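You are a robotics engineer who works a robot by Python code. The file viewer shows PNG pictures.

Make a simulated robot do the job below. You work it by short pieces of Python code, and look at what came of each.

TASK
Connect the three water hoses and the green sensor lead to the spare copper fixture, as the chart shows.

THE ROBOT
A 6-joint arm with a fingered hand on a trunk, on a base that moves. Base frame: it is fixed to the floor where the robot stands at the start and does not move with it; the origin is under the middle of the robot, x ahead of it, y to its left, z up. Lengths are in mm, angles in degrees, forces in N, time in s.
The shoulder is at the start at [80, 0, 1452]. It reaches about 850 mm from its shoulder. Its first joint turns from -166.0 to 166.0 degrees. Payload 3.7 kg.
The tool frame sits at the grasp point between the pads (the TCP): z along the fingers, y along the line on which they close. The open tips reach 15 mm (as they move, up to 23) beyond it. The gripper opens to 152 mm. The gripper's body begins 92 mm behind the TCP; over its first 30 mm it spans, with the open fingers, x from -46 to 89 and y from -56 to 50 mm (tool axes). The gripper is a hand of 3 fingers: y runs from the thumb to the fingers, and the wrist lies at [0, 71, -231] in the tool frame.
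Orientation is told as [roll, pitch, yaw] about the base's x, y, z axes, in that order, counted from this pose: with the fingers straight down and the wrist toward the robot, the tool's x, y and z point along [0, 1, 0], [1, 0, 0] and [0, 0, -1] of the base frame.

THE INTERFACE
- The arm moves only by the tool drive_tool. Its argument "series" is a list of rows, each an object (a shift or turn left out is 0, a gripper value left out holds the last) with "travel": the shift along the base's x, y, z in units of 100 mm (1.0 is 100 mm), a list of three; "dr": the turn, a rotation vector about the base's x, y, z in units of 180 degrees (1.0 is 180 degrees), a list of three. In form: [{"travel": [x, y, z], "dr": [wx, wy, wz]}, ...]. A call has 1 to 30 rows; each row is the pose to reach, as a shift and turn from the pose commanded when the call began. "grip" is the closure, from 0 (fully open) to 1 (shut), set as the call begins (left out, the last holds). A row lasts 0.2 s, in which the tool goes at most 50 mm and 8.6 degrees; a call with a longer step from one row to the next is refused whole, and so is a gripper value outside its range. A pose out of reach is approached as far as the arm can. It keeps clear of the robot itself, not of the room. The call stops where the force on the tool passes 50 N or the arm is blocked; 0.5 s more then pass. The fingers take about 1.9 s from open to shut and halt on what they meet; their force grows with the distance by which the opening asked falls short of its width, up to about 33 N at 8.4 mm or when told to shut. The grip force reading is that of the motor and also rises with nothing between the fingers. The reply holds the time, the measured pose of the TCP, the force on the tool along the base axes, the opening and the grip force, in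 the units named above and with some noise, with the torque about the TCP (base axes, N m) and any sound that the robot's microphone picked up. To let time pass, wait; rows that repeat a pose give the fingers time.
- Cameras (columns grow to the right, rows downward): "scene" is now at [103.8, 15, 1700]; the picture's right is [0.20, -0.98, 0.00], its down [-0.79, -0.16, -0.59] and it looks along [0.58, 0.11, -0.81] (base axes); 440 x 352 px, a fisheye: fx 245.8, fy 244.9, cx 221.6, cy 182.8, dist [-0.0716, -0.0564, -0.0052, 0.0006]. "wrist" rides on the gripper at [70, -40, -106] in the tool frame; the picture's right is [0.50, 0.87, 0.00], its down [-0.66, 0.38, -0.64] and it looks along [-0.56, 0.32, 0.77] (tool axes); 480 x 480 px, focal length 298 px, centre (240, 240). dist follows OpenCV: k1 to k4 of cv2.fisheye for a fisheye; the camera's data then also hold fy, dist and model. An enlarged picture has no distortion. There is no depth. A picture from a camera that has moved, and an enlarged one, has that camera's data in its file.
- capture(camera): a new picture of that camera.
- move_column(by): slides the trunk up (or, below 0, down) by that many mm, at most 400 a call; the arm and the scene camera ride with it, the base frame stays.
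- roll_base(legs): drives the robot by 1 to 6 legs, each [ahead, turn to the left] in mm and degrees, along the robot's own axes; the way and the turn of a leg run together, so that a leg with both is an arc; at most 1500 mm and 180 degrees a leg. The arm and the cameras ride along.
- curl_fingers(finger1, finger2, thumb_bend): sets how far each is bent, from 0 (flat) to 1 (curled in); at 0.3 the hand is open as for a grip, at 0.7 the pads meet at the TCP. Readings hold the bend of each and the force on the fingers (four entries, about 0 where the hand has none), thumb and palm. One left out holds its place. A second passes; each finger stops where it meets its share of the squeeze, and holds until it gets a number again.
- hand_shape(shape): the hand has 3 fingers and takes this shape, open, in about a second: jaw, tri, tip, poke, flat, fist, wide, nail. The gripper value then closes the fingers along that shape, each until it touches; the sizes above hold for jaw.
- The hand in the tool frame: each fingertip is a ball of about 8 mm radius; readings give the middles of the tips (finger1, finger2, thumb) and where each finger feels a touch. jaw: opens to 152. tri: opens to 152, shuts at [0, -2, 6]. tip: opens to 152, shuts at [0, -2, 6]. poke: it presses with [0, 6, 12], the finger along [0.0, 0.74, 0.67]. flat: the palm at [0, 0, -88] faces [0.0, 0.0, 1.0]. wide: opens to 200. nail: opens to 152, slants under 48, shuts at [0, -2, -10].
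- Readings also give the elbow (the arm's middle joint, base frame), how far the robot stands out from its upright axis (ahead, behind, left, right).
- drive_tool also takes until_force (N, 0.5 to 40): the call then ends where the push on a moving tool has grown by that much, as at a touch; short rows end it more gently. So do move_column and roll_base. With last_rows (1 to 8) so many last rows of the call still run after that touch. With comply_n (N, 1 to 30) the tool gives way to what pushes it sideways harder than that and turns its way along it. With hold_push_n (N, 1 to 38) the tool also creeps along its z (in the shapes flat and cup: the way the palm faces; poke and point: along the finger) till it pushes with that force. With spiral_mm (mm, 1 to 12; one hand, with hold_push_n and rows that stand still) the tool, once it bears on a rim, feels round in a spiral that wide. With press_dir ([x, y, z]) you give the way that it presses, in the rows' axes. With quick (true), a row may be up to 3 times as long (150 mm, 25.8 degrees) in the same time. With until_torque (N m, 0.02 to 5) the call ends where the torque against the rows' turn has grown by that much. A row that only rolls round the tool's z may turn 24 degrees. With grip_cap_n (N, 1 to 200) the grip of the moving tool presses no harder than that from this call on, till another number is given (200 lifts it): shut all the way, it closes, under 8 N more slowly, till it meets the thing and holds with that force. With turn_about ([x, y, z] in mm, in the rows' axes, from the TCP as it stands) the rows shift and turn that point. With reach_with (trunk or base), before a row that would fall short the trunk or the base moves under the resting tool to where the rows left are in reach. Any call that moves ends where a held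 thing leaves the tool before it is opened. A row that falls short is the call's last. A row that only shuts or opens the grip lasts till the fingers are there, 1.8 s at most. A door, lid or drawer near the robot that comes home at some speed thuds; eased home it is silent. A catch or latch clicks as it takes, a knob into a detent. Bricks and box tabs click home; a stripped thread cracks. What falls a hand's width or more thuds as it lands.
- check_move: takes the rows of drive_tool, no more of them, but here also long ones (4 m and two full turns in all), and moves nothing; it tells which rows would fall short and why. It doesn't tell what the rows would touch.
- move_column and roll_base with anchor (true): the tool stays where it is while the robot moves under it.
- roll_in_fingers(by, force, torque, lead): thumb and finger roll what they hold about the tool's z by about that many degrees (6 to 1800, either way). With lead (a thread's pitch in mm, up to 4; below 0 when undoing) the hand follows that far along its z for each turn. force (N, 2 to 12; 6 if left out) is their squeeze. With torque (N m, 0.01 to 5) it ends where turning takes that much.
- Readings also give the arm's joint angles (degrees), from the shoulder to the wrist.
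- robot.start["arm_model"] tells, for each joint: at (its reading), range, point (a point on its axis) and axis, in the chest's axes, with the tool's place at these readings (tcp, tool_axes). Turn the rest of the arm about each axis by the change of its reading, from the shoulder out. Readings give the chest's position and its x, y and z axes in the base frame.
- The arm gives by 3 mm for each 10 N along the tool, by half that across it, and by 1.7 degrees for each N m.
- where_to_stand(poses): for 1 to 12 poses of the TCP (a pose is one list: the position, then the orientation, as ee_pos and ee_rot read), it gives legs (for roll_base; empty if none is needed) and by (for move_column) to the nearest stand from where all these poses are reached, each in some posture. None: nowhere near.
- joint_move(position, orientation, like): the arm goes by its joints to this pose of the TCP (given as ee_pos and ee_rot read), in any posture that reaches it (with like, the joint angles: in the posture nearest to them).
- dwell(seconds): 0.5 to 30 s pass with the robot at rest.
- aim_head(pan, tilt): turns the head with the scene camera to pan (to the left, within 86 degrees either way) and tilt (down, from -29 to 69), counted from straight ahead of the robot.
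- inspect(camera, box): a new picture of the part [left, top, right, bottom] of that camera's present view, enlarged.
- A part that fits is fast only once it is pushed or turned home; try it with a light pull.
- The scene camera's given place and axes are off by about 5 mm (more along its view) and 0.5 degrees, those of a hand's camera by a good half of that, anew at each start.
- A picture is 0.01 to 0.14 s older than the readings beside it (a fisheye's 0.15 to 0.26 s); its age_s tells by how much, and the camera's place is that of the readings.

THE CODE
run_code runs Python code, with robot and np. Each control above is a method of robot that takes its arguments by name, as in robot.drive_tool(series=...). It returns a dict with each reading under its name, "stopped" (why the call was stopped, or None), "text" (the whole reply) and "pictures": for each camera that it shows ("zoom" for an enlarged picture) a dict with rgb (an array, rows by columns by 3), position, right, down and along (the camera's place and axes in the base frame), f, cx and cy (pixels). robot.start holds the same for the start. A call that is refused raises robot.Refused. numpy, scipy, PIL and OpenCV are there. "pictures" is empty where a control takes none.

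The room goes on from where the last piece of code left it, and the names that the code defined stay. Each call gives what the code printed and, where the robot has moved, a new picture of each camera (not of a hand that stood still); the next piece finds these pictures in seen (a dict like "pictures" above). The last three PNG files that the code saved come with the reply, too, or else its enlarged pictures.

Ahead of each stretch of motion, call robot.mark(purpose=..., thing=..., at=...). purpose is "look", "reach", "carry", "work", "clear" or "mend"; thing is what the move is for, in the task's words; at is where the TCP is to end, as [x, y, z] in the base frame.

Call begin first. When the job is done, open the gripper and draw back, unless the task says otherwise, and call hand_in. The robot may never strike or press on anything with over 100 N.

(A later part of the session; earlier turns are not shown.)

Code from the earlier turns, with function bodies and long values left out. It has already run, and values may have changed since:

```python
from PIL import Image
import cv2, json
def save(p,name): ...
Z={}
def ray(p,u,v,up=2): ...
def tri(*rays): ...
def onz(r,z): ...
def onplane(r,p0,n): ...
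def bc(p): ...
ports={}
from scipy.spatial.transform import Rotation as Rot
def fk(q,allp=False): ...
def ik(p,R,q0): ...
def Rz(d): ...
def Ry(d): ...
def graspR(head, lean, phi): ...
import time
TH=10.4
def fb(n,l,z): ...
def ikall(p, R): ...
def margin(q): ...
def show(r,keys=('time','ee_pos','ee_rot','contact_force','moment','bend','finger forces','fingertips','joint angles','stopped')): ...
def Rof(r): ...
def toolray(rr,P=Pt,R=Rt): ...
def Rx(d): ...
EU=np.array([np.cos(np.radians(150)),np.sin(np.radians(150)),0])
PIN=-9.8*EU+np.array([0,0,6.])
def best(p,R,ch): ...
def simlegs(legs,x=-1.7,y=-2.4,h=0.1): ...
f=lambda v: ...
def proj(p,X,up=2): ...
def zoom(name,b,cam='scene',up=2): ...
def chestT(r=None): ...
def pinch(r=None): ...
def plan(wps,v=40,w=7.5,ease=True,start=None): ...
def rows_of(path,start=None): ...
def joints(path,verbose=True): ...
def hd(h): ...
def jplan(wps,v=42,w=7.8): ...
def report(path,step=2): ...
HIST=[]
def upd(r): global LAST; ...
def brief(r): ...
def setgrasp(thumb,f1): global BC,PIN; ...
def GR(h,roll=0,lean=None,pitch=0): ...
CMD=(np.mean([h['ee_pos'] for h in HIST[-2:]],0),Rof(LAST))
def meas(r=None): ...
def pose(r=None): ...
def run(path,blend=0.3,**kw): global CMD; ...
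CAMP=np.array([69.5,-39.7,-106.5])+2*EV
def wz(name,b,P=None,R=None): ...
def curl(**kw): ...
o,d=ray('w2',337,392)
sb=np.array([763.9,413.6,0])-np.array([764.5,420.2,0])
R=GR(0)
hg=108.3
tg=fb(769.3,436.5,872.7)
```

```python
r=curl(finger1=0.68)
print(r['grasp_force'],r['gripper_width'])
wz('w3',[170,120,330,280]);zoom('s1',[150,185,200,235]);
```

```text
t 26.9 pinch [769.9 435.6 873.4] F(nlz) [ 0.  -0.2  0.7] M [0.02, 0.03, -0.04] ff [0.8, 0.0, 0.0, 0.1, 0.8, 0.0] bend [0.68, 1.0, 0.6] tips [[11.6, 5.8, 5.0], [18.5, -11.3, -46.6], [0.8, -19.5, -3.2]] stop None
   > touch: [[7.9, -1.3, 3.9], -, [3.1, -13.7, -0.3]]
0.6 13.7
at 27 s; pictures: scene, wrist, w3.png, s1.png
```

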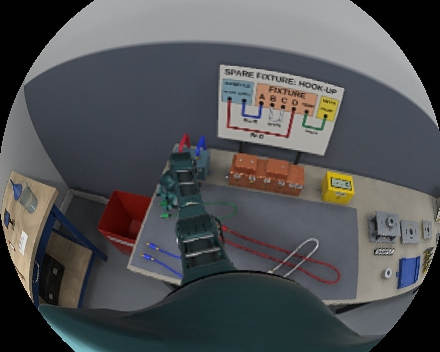

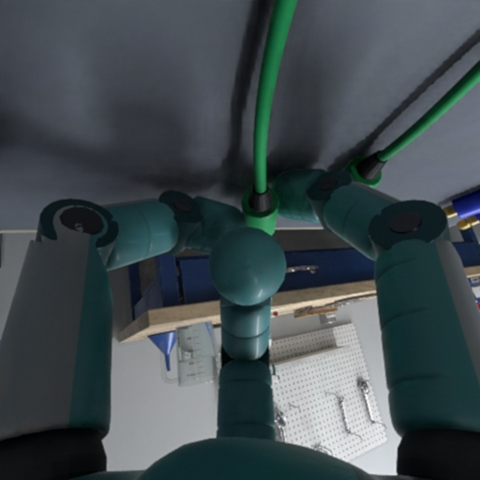

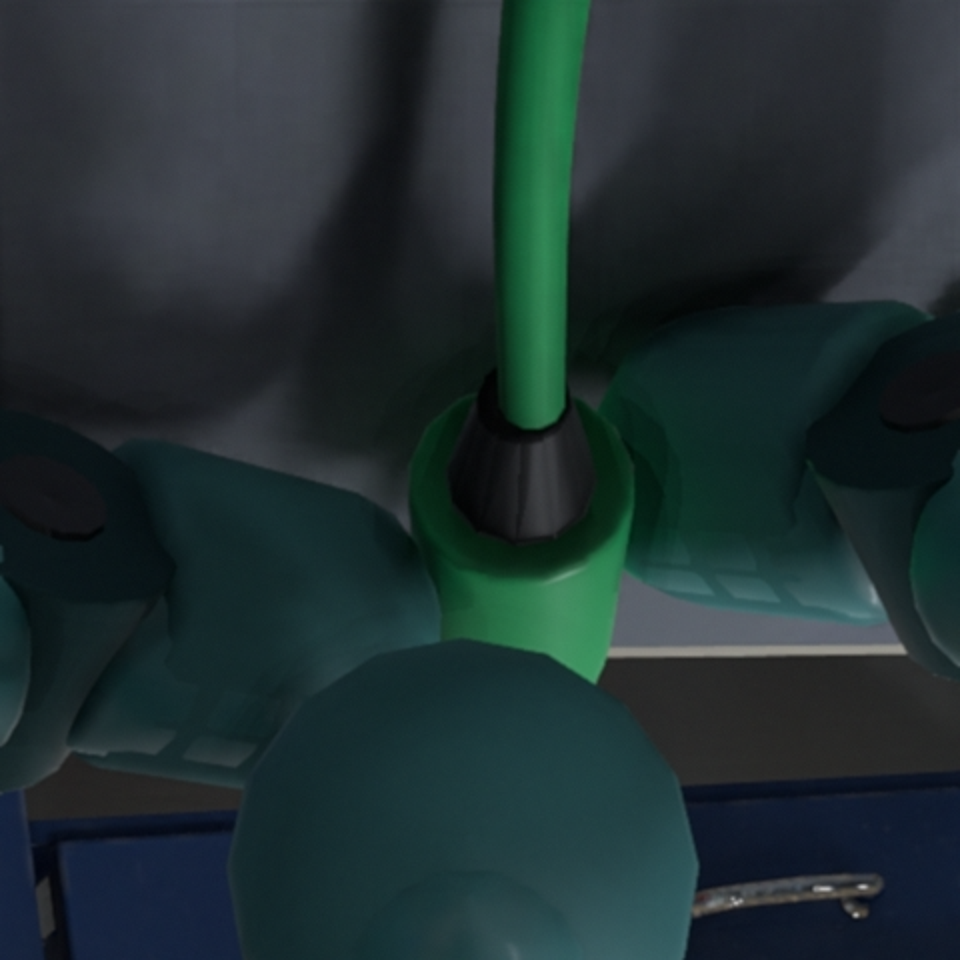

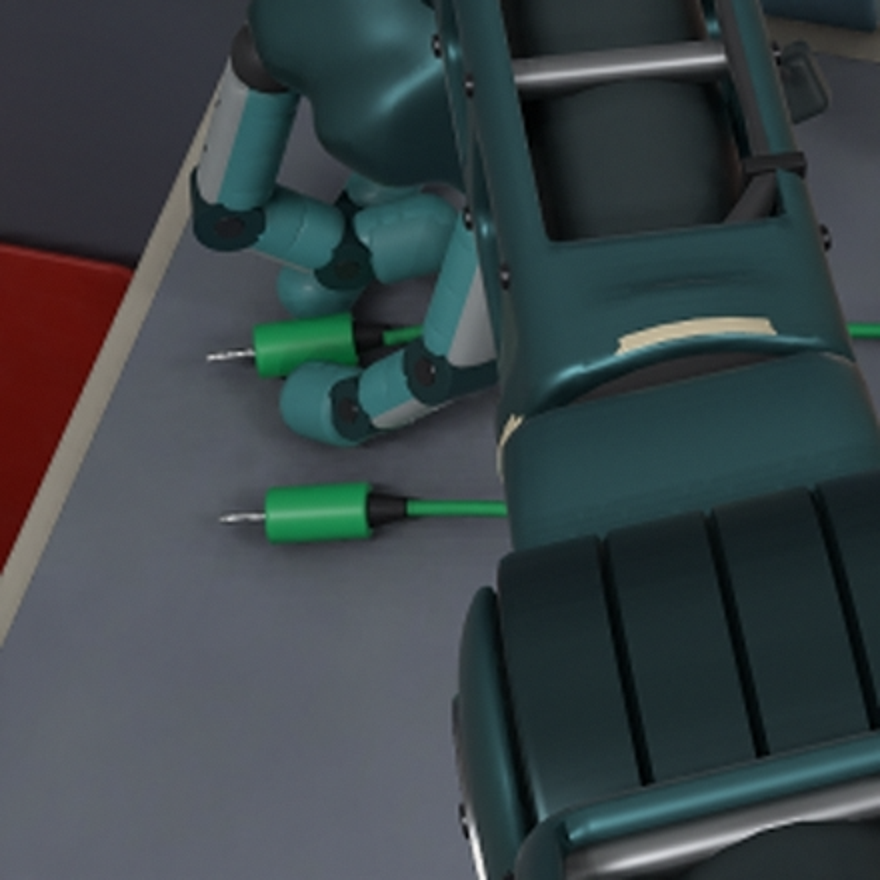

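```python
r=upd(robot.dwell(seconds=0.5));brief(r);print(r['grasp_force'],r['gripper_width'])
wz('w3',[120,120,360,360]);
```

```text
t 27.8 pinch [769.9 435.6 873.5] F(nlz) [ 0.1  0.2 -0.1] M [0.02, -0.01, 0.01] ff [1.6, 0.0, 0.0, 0.1, 1.5, 0.0] bend [0.62, 1.0, 0.9] tips [[20.1, 11.3, 7.6], [18.5, -11.3, -46.6], [-0.6, -8.0, -9.7]] stop None
   > touch: [[14.6, 6.7, 3.9], -, [5.2, -1.7, -3.0]]
1.2 17.1
at 28 s; pictures: scene, wrist, w3.png
```

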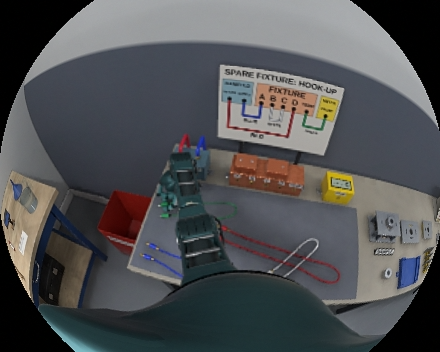

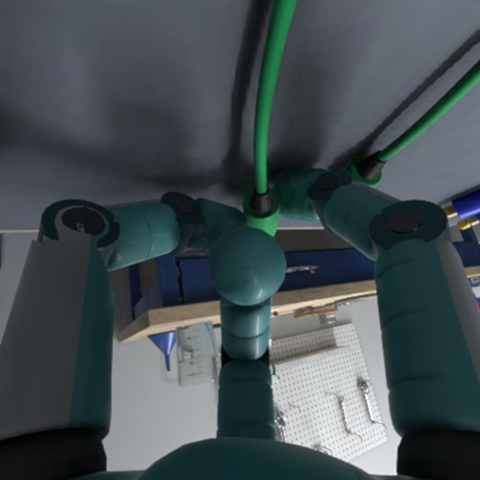

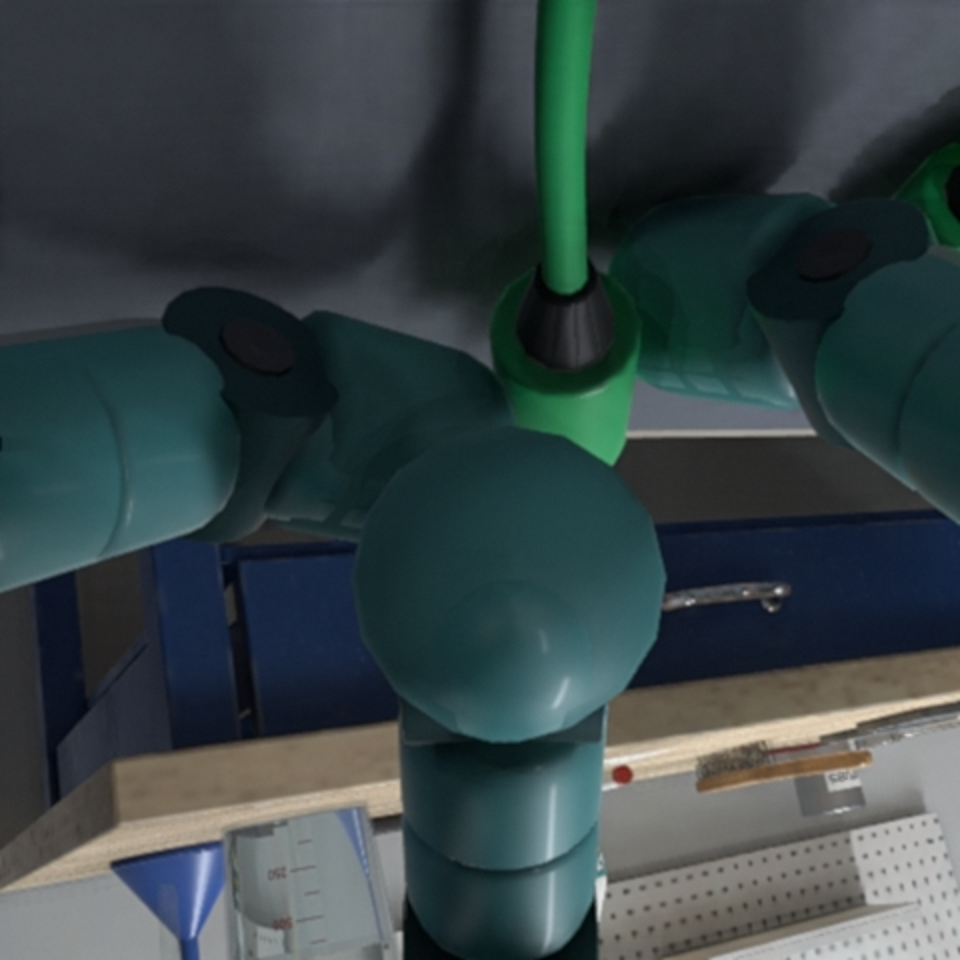

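```python
r=curl(finger1=0.8);print(r['grasp_force'],r['gripper_width'])
wz('w3',[120,120,360,360]);zoom('s1',[150,185,200,235]);
```

```text
t 29.1 pinch [767.7 436.4 873.7] F(nlz) [-0.5 -0.   2.5] M [-0.01, -0.01, -0.01] ff [4.0, 0.0, 0.0, 0.0, 3.7, 0.0] bend [0.71, 1.0, 0.61] tips [[6.2, 4.0, 3.2], [18.5, -11.3, -46.6], [-0.6, -20.4, 0.6]] stop None
   > touch: [[6.2, -1.8, 5.0], -, [3.3, -14.7, 2.1]]
3.8 9.3
at 29 s; pictures: scene, wrist, w3.png, s1.png
```

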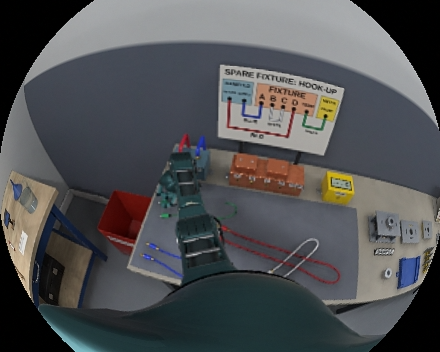

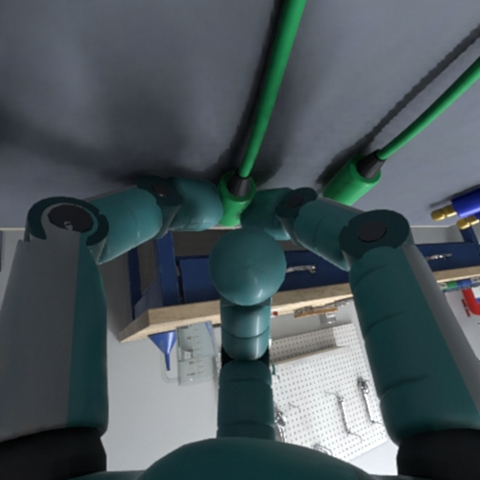

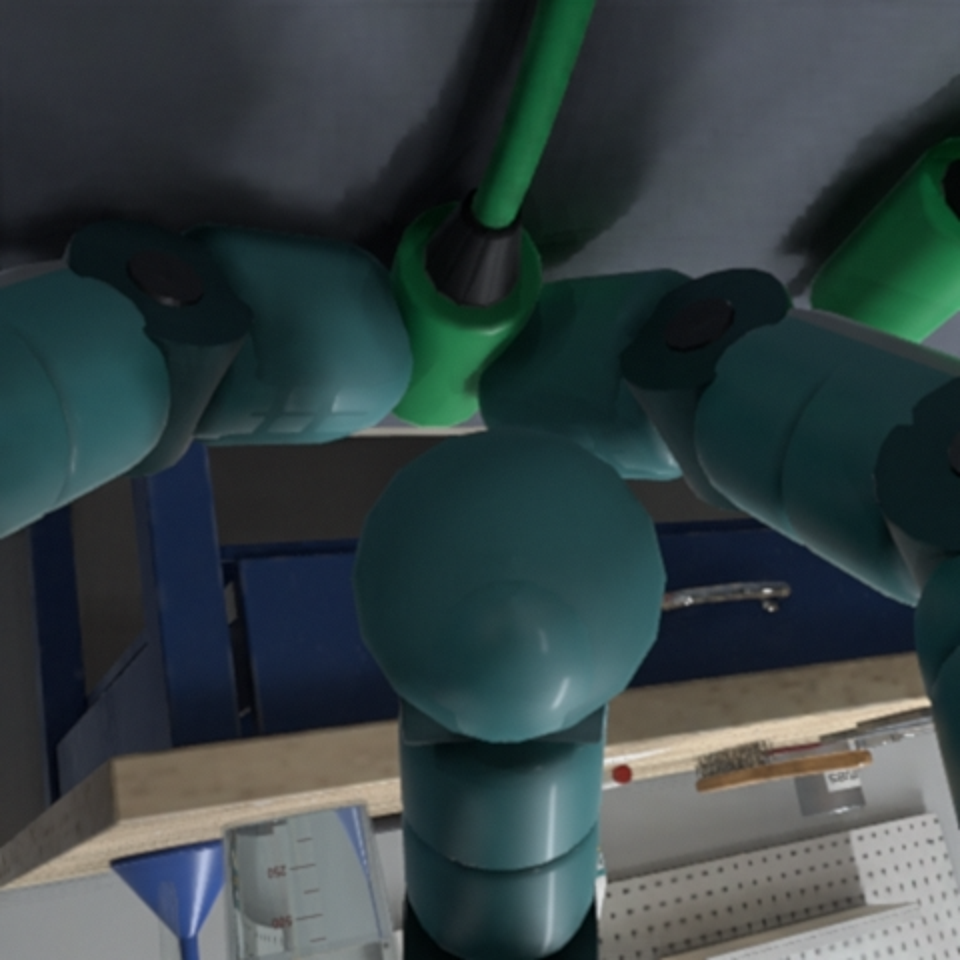

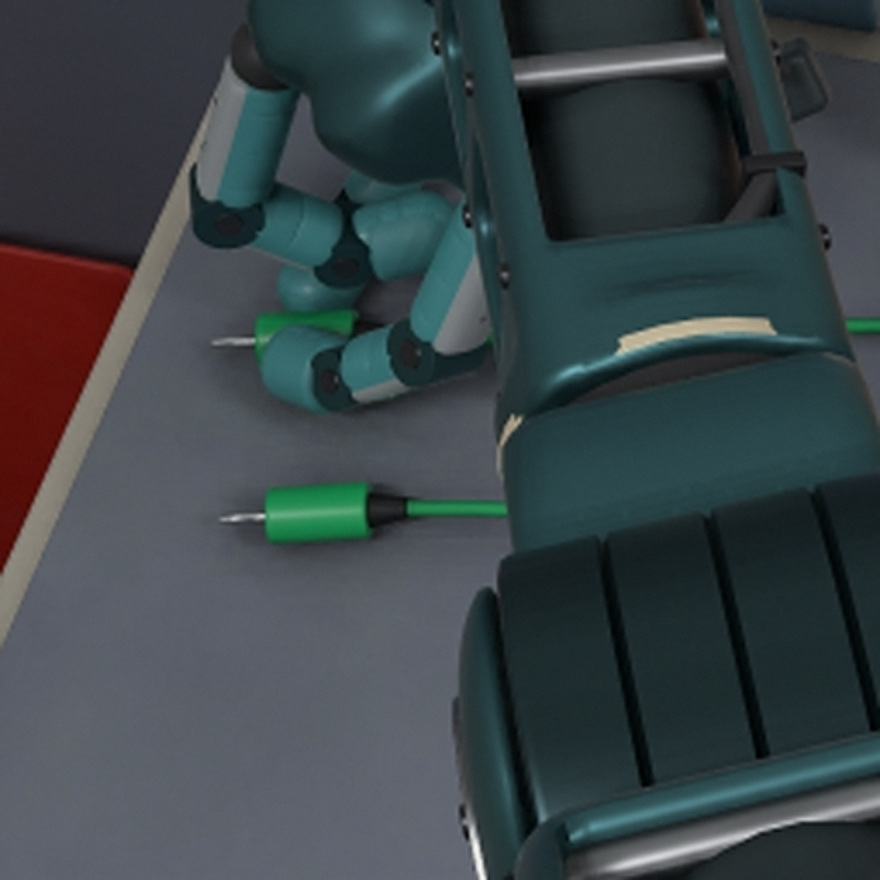

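```python
CMD=meas()
robot.mark(purpose='carry',thing='green sensor lead',at=(fb(890,-215,902)).tolist())
r=run(plan([(pinch()+[0,0,30],CMD[1])],v=10))
wz('w3',[170,120,330,280]);zoom('s1',[150,180,200,230]);
```

```text
t 30.4 pinch [769.3 436.7 903.1] F(nlz) [0.3 0.2 0.6] M [0.0, -0.01, 0.03] ff [3.0, 0.0, 0.1, 0.1, 2.9, 0.0] bend [0.72, 1.0, 0.61] tips [[5.2, 1.9, 2.4], [18.5, -11.3, -46.6], [0.1, -21.1, 0.8]] stop None
   > touch: [[4.9, -2.9, 9.2], -, [2.8, -15.9, 3.3]]
   > joints allow a turn about the tool's z of: [40.0, -20.0]
   off cmd [ 1.6  0.3 -0.6] [-0.2  0.1 -0. ]
at 30 s; pictures: scene, wrist, w3.png, s1.png
```

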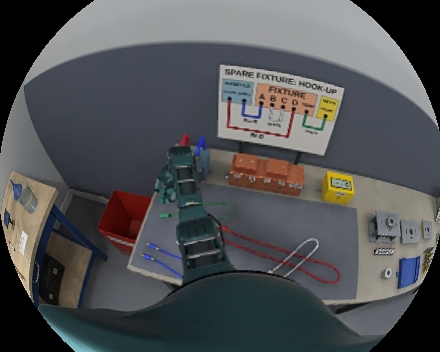

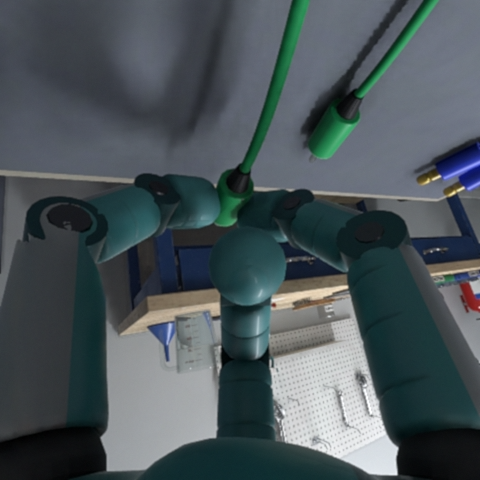

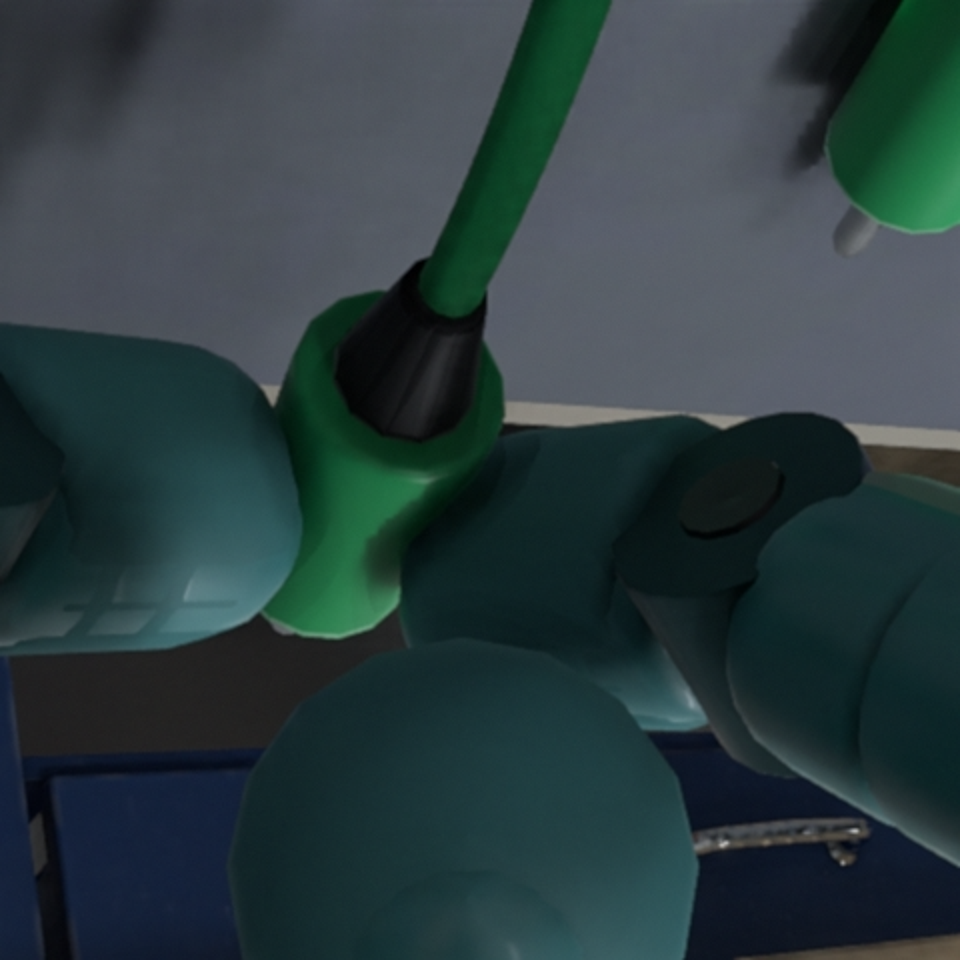

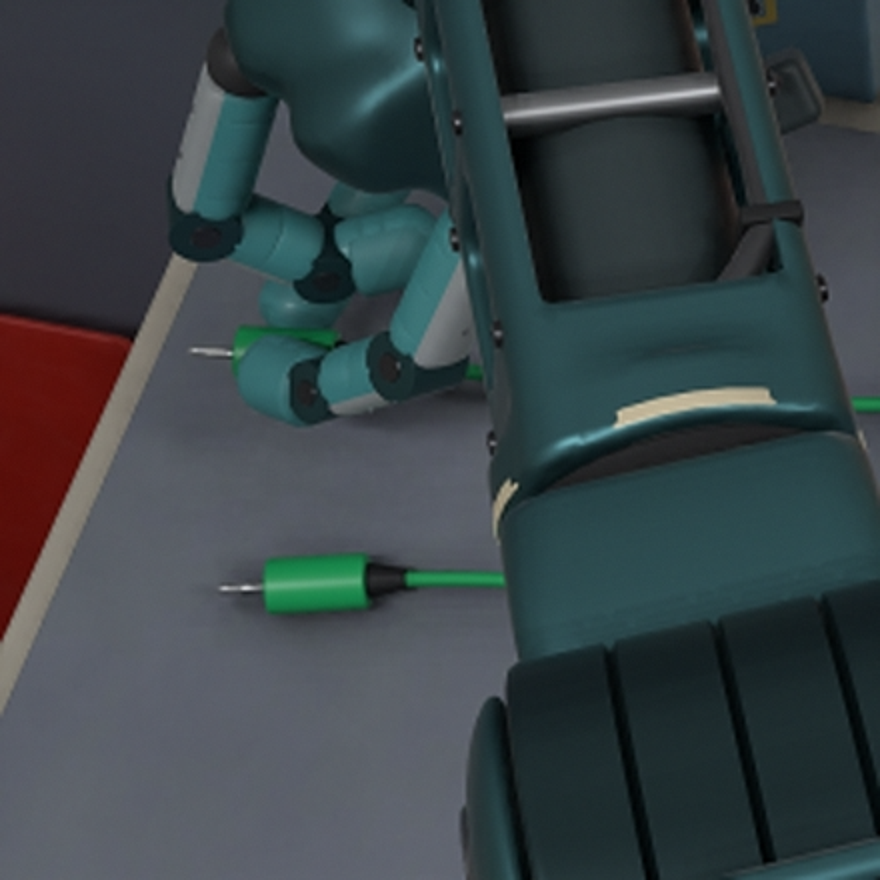

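```python
from scipy.optimize import minimize
DIM=dict(g=dict(R=7.4,Lb=26,rt0=4.7,rt1=2.5,Lt=11.3,rn=1.8,Ln=12.0,rc=2.0))
def circ(c,a,r,n=28):
    e1=np.cross(a,[0.3,0.2,1.]);e1/=np.linalg.norm(e1);e2=np.cross(a,e1)
    t=np.linspace(0,2*np.pi,n,endpoint=False)
    return c+r*(np.outer(np.cos(t),e1)+np.outer(np.sin(t),e2))
def axis_of(h,pt): return Rz(TH+h)@np.array([np.cos(np.radians(pt)),0,np.sin(np.radians(pt))])
def hullmask(p,X,S):
    uv,_=proj(p,X,up=S/p['rgb'].shape[0]);hh=cv2.convexHull((uv*16).round().astype(np.int32))
    m=np.zeros((S,S),np.uint8);cv2.fillConvexPoly(m,hh,255,cv2.LINE_8,4);return m
def masks(rgb,col):
    hsv=cv2.cvtColor(rgb,cv2.COLOR_RGB2HSV).astype(int);H,S,V=hsv[...,0],hsv[...,1],hsv[...,2]
    fing=(H>=83)&(H<=100)&(S>70)
    gold=(H>=12)&(H<=35)&(S>90)&(V>35)
    if col=='g': body=(H>=55)&(H<83)&(S>90)&(V>22);tail=(V<75)&(S<85)&~body;tail|=(V<22)
    elif col=='r': body=((H<8)|(H>165))&(S>100);tail=gold
    elif col=='b': body=(H>108)&(H<130)&(S>115);tail=gold
    else: body=(S<45)&(V>140);tail=gold
    return body,tail,fing&~body&~tail
def fitplug(name,col,c0,h0,p0_=0,draw=True,fixz=None,D=None):
    p=Z[name];D=D or DIM['g' if col=='g' else 'h'];S=960
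    rgb=cv2.resize(p['rgb'],(S,S),interpolation=cv2.INTER_CUBIC)
    body,tail,fing=masks(rgb,col)
    def model(x):
        c=x[:3];a=axis_of(x[3],x[4])
        rear=c-a*D['Lb']/2;fr=c+a*D['Lb']/2
        mb=hullmask(p,np.r_[circ(rear,a,D['R']),circ(fr,a,D['R'])],S)>0
        mt=hullmask(p,np.r_[circ(rear,a,D['rt0']),circ(rear-a*D['Lt'],a,D['rt1'])],S)>0
        mc=hullmask(p,np.r_[circ(rear-a*D['Lt'],a,D['rc']),circ(rear-a*(D['Lt']+6),a,D['rc'])],S)>0
        return mb,mt,mc
    x=np.r_[c0,h0,p0_].astype(float)
    A=np.c_[p['right'],p['down'],p['along']]
    for it in range(3):
        mb,mt,mc=model(x)
        roi=cv2.dilate((mb|mt).astype(np.uint8),np.ones((61,61) if it==0 else (25,25),np.uint8))>0
        w=roi&~(cv2.dilate(fing.astype(np.uint8),np.ones((5,5),np.uint8))>0)
        idx=np.nonzero(w);b_=body[idx];t_=tail[idx]
        x0=x.copy();vd=(x0[:3]-p['position']);vd/=np.linalg.norm(vd)
        def tox(v):
            c=x0[:3]+A[:,0]*v[0]+A[:,1]*v[1]+vd*v[2]*3
            if fixz is not None: c=p['position']+(c-p['position'])*(fixz-p['position'][2])/(c[2]-p['position'][2])
            return np.r_[c,x0[3]+3*v[3],x0[4]+3*v[4]]
        def loss(v):
            mb,mt,mc=[m[idx] for m in model(tox(v))]
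            B=(mb&~mt)|mc;T=mt&~mc
            return np.sum(B!=b_)+np.sum((T!=t_)&(T|B))*1.0
        s=minimize(loss,np.zeros(5),method='Nelder-Mead',options=dict(initial_simplex=np.r_[np.zeros((1,5)),np.eye(5)*[1.5,.7,.4][it]],maxfev=220,xatol=.01,fatol=3))
        x=tox(s.x)
    if draw:
        im=rgb.copy()
        for m,cc in zip(model(x)[:2],[(255,255,0),(0,255,255)]):
            cs,_=cv2.findContours(m.astype(np.uint8),cv2.RETR_EXTERNAL,cv2.CHAIN_APPROX_NONE);cv2.drawContours(im,cs,-1,cc,1)
        a=axis_of(x[3],x[4]);uv,_=proj(p,circ(x[:3]-a*D['Lb']/2,a,D['R']));cv2.polylines(im,[uv.round().astype(np.int32)],True,(255,255,0),1)
        uv,_=proj(p,x[:3]+a*(D['Lb']/2+D['Ln']));cv2.drawMarker(im,tuple(int(t) for t in uv[0]),(255,0,255),cv2.MARKER_CROSS,14,1)
        Image.fromarray(im).save(name+'.png')
    print('fit centre',bc(x[:3]),'head %.1f pitch %.1f loss %d'%(x[3],x[4],s.fun))
    return x
t0=time.time()
x=fitplug('w3','g',pinch()+[0,0,-3]+hd(18)*4,100)
print(bc(pinch()),time.time()-t0)
```

```text
fit centre [771.6 442.  899.6] head 98.4 pitch 2.4 loss 4460
[768.2 436.5 903.5] 2.776104688644409
at 30 s; pictures: w3.png
```

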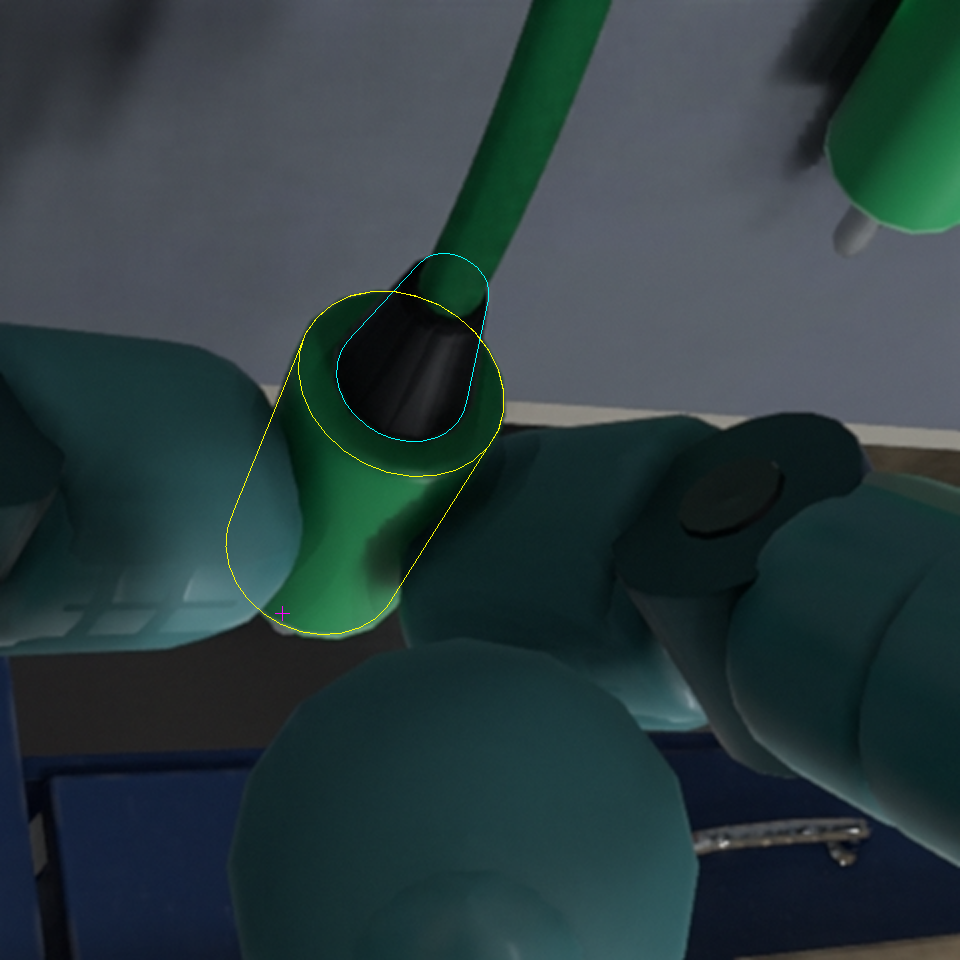

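```python
def inhand(x,name):
    global HC,HA
    P,R=Z[name]['tool'];HC=R.T@(x[:3]-P);HA=R.T@axis_of(x[3],x[4])
    Rn=GR(0);v=Rz(-TH)@Rn@HA
    print('in hand: off',bc(Rn@(HC-PIN)),'yaw %.1f pitch %.1f'%(np.degrees(np.arctan2(v[1],v[0])),np.degrees(np.arcsin(v[2]))))
def aim(tip,col,h=0,roll=0,pitch=0,R0=None):
    """(pinch,R) that puts the nose tip at tip, with the plug's axis at heading h"""
    D=DIM['g' if col=='g' else 'h']
    Rn=GR(h,roll) if R0 is None else R0
    a=Rn@HA;b=axis_of(h,pitch);v=np.cross(a,b);s=np.linalg.norm(v)
    R=Rot.from_rotvec(v/s*np.arctan2(s,a@b)).as_matrix()@Rn if s>1e-9 else Rn
    P=np.array(tip)-R@(HC+HA*(D['Lb']/2+D['Ln']))
    return P+R@PIN,R
def tipnow(col,r=None):
    D=DIM['g' if col=='g' else 'h'];P,R=pose(r);return P+R@(HC+HA*(D['Lb']/2+D['Ln']))
inhand(x,'w3')
PORT={k:bc(v)+[-1,-1,0] for k,v in ports.items() if not k.startswith('top')}
end=aim(fb(880,-218,903),'g')
path=plan([(fb(785,330,935),GR(70)),(fb(800,150,940),GR(35)),(fb(815,-100,930),GR(15)),end],v=38,w=6)
joints(path);report(path,3)
print(robot.check_move(series=rows_of(path))['text'])
```

```text
in hand: off [ 4.1 -4.9 -3.9] yaw -9.9 pitch 2.0
rows 24 min margin nan max step [nan nan nan nan nan nan nan] end [nan nan nan nan nan nan nan]
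[769.5 431.6 906.9] cam [824.3 323.6 960.7]
[777.1 389.3 924.9] cam [796.8 269.9 979. ]
[784.9 330.8 934.9] cam [767.7 211.2 989.5]
[792.7 249.7 938.5] cam [740.1 140.9 993.1]
[800.  150.4 940. ] cam [717.   62.5 994.5]
[804.3  39.2 937.7] cam [708.5 -34.4 992.2]
[811.1 -71.8 932. ] cam [ 705.3 -130.1  986.5]
[ 836.7 -178.5  916.1] cam [ 726.9 -225.7  973.4]
[ 850.2 -213.9  907. ] cam [ 739.8 -257.9  965.6]
every row is in reach
fingertips at the last pose, as now bent (base frame): [[877.0, -51.0, 912.0], [846.0, -80.0, 943.0], [881.0, -74.0, 905.0]]
at 30 s; pictures: scene, wrist
```

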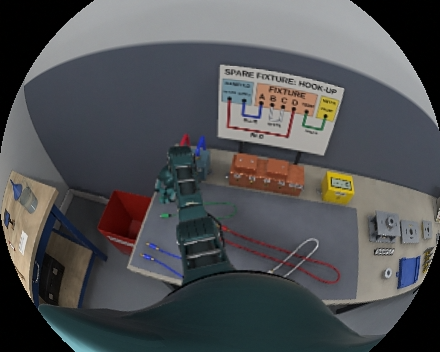

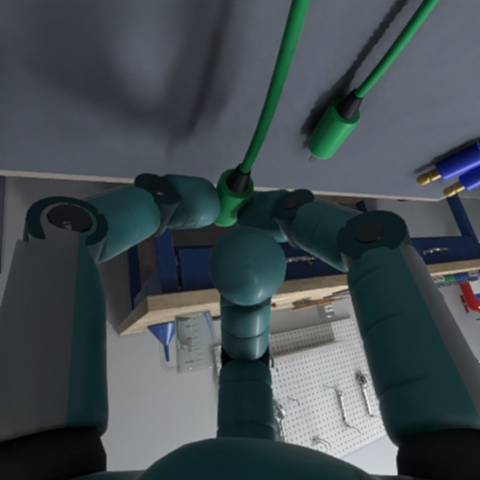

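```python
def qat(pr,dz=0):
    c,C=chestT();p,R=pr
    s=[q for q in ikall(C.T@(p-R@PIN-c-[0,0,dz]),C.T@R) if q[5]<0]
    return s[0].round() if s else None
for k in ['PROBE','TEMP','D','A','RET']:
  for roll in [0,-12]:
    print(k,roll,[(dz,(lambda q: None if q is None else (int(q[3]),int(q[5])))(qat(aim(fb(925,PORT[k][1],902),'g',roll=roll),dz))) for dz in [0,-40,-80,-120]])
```

```text
PROBE 0 [(0, None), (-40, None), (-80, None), (-120, (31, -72))]
PROBE -12 [(0, None), (-40, (32, -59)), (-80, (44, -69)), (-120, (51, -76))]
TEMP 0 [(0, (59, -78)), (-40, (67, -86)), (-80, (73, -93)), (-120, (78, -100))]
TEMP -12 [(0, (64, -78)), (-40, (71, -85)), (-80, (77, -92)), (-120, (81, -98))]
D 0 [(0, (65, -82)), (-40, (72, -90)), (-80, (78, -97)), (-120, (82, -103))]
D -12 [(0, (67, -82)), (-40, (74, -89)), (-80, (80, -96)), (-120, (84, -102))]
A 0 [(0, (67, -89)), (-40, (74, -97)), (-80, (79, -104)), (-120, (84, -110))]
A -12 [(0, (62, -91)), (-40, (70, -98)), (-80, (76, -104)), (-120, (80, -109))]
RET 0 [(0, None), (-40, (30, -86)), (-80, (43, -96)), (-120, (50, -103))]
RET -12 [(0, None), (-40, None), (-80, None), (-120, (23, -97))]
at 30 s; pictures: none, as the robot has not moved
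```

```python
r=upd(robot.move_column(by=-65,anchor=True));brief(r);print(r['chest position'])
CMD=meas()
end=aim(fb(880,-218,903),'g',roll=-12)
path=plan([(fb(785,330,935),GR(70)),(fb(800,150,940),GR(35,-4)),(fb(815,-100,930),GR(15,-10)),end],v=38,w=6)
joints(path)
if min(r['finger forces'][0],r['finger forces'][4])>1:
    r=run(path)
    wz('w3',[160,130,320,290]);zoom('s1',[290,165,370,245]);
```

```text
t 32.0 pinch [769.5 437.  903.4] F(nlz) [-0.3  0.3 -0.7] M [0.01, 0.0, 0.01] ff [2.9, 0.0, 0.1, 0.0, 3.0, 0.0] bend [0.72, 1.0, 0.61] tips [[5.2, 1.9, 2.4], [18.5, -11.3, -46.6], [0.1, -21.1, 0.8]] stop None
   > touch: [[4.3, -2.7, 9.4], -, [3.3, -16.3, 4.0]]
[232.5, 167.8, 1331.5]
rows 24 min margin 9.9 max step [ 4.  5.  0. 10.  2.  5.  5.] end [  35.   43.    0.   62.  -19.  -75. -103.]
t 36.6 pinch [ 815.  -105.2  928. ] F(nlz) [ 0.6 -0.4  1. ] M [0.01, 0.01, -0.03] ff [0.0, 0.0, 0.0, 0.1, 0.0, 0.1] bend [0.74, 1.0, 0.62] tips [[0.8, 0.6, 0.4], [18.5, -11.3, -46.6], [0.4, -19.8, -0.7]] stop stopped in row 22: the held thing left the tool; the commanded pose is now the measured one
   > joints allow a turn about the tool's z of: [40.0, -60.0]
   > stopped in row 22: the held thing left the tool; the commanded pose is now the measured one
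   off cmd [-35.9 108.1  22.3] [ 2.6 -2.6  5.6]
at 37 s; pictures: scene, wrist, w3.png, s1.png
```

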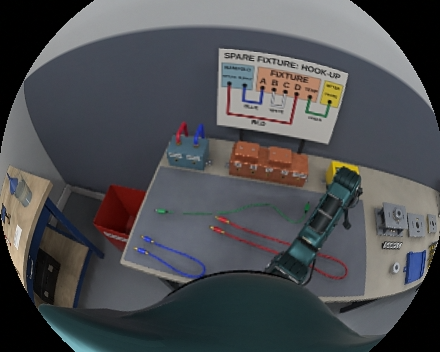

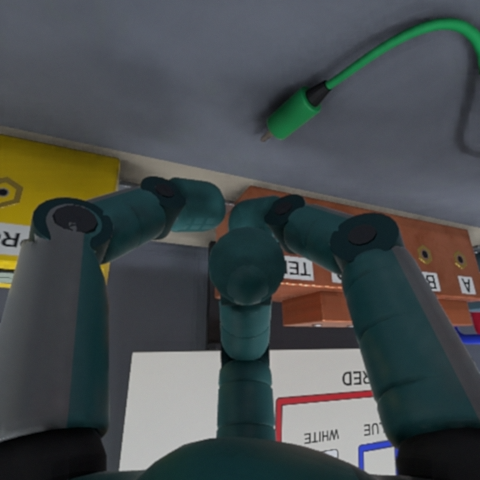

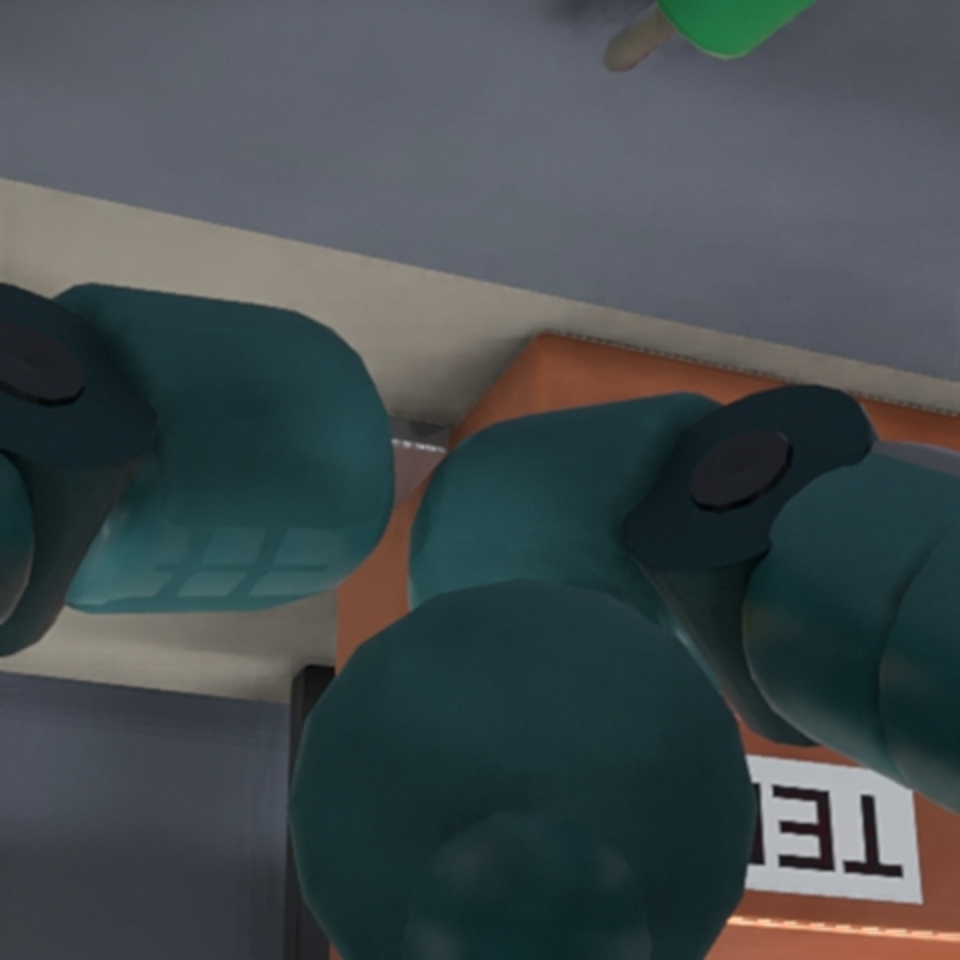

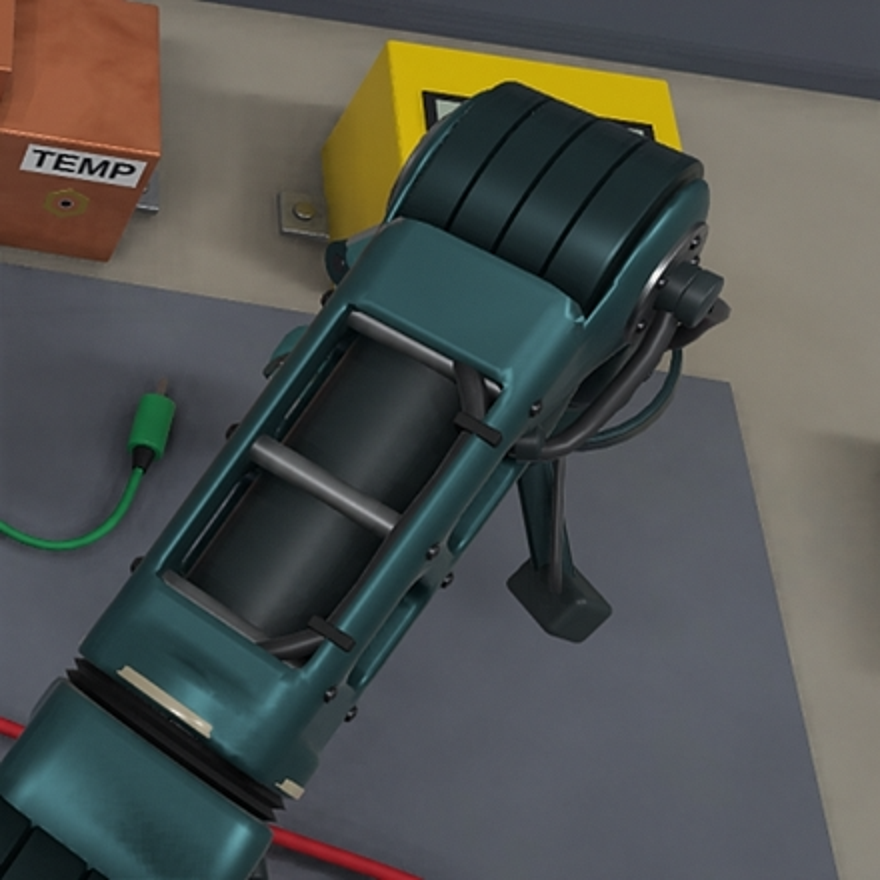

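```python
wz('w2',[240,50,360,170])
o,d=ray('w2',440,510);c0=onz((o,d),872.5);print(bc(c0))
x=fitplug('w2','g',c0,-15)
xz=fitplug('w2','g',x[:3],x[3],fixz=872.0)
print([bc(onz(ray('s1',u,v),872)) for u,v in [(164,378),(158,398),(146,450),(140,468)]])
zoom('s2',[130,150,350,300]);
```

```text
[813.2 -75.5 872.5]
fit centre [816.2 -74.6 870. ] head -14.6 pitch 0.8 loss 6316
fit centre [814.2 -75.8 872. ] head -13.0 pitch -0.5 loss 7110
[array([846.8, -75. , 872. ]), array([835.9, -72.4, 872. ]), array([808.4, -67.1, 872. ]), array([799. , -64.6, 872. ])]
at 37 s; pictures: w2.png, s2.png
```

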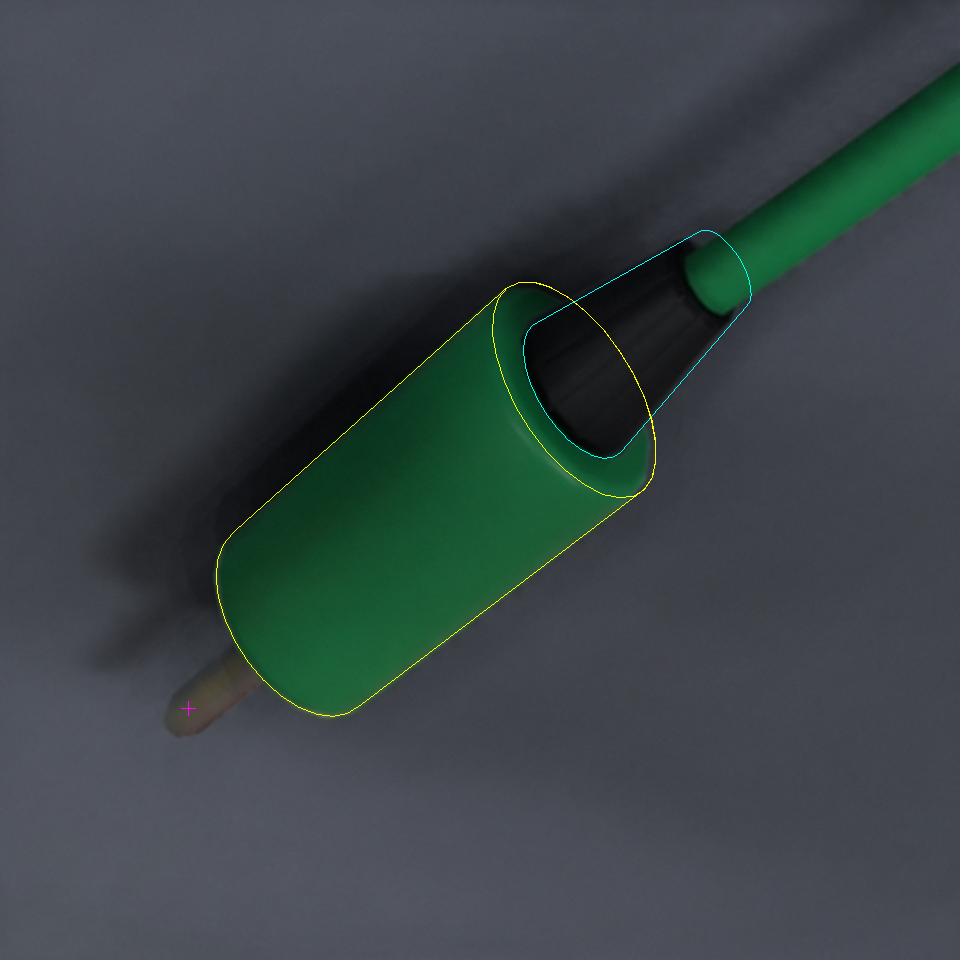

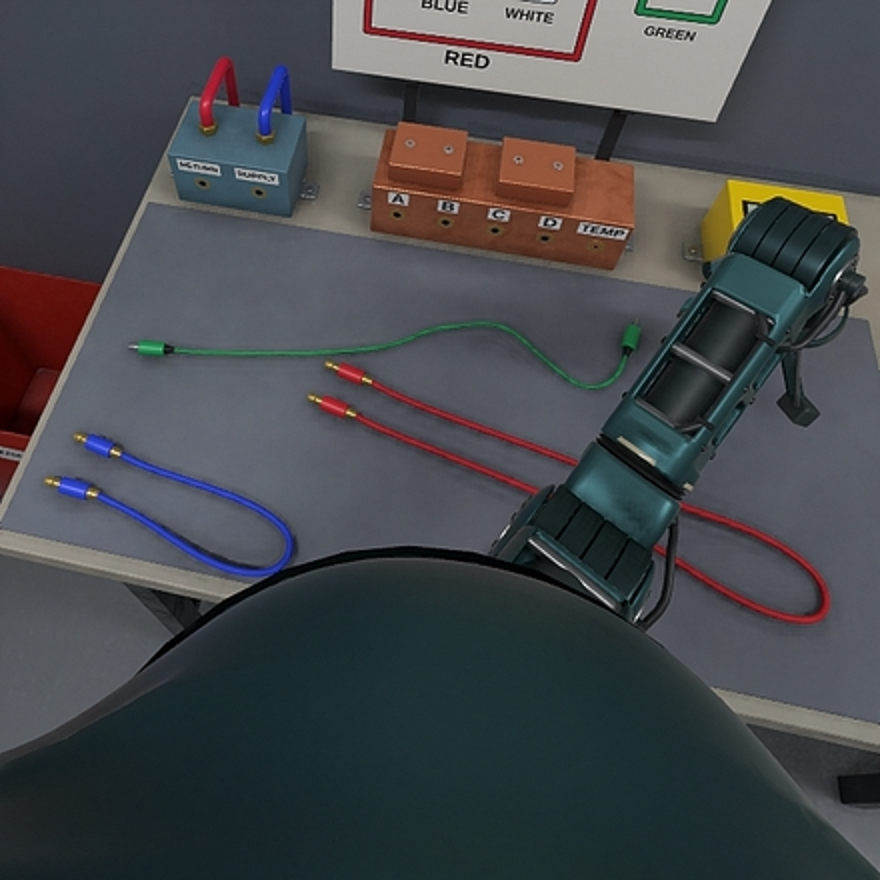

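```python
DIM['g']['Lt']=10.2
LEAN=36
setgrasp([0,-16.5,6],[14.3,8.25,6])
hg=-14.5
tg=fb(816.2,-74.6,873)-hd(hg)*1.5
robot.mark(purpose='mend',thing='green sensor lead',at=(tg-GR(hg)@PIN).tolist())
path=plan([(tg+[0,0,22],GR(hg))],v=10,w=4);joints(path)
r=run(path,grip=0.80);print(r['gripper_width'],r['shape'])
wz('w2',[160,100,320,260]);zoom('s1',[285,175,345,235]);
```

```text
rows 11 min margin 15.1 max step [1. 1. 0. 1. 2. 1. 5.] end [  17.   22.    0.   94.  -34. -100.  -62.]
t 39.2 pinch [815.4 -76.9 895.1] F(nlz) [-0.2 -0.5 -0.3] M [0.0, -0.02, -0.01] ff [0.0, 0.0, 0.1, 0.0, 0.0, 0.1] bend [0.63, 0.63, 0.62] tips [[19.3, 10.9, 6.4], [-18.7, 10.7, 5.2], [0.3, -23.6, 6.3]] stop None
   > joints allow a turn about the tool's z of: [30.0, -100.0]
   off cmd [ 0.6 -2.7  0.1] [ 0.2 -0.5  0.1]
27.9 jaw
at 39 s; pictures: scene, wrist, w2.png, s1.png
```

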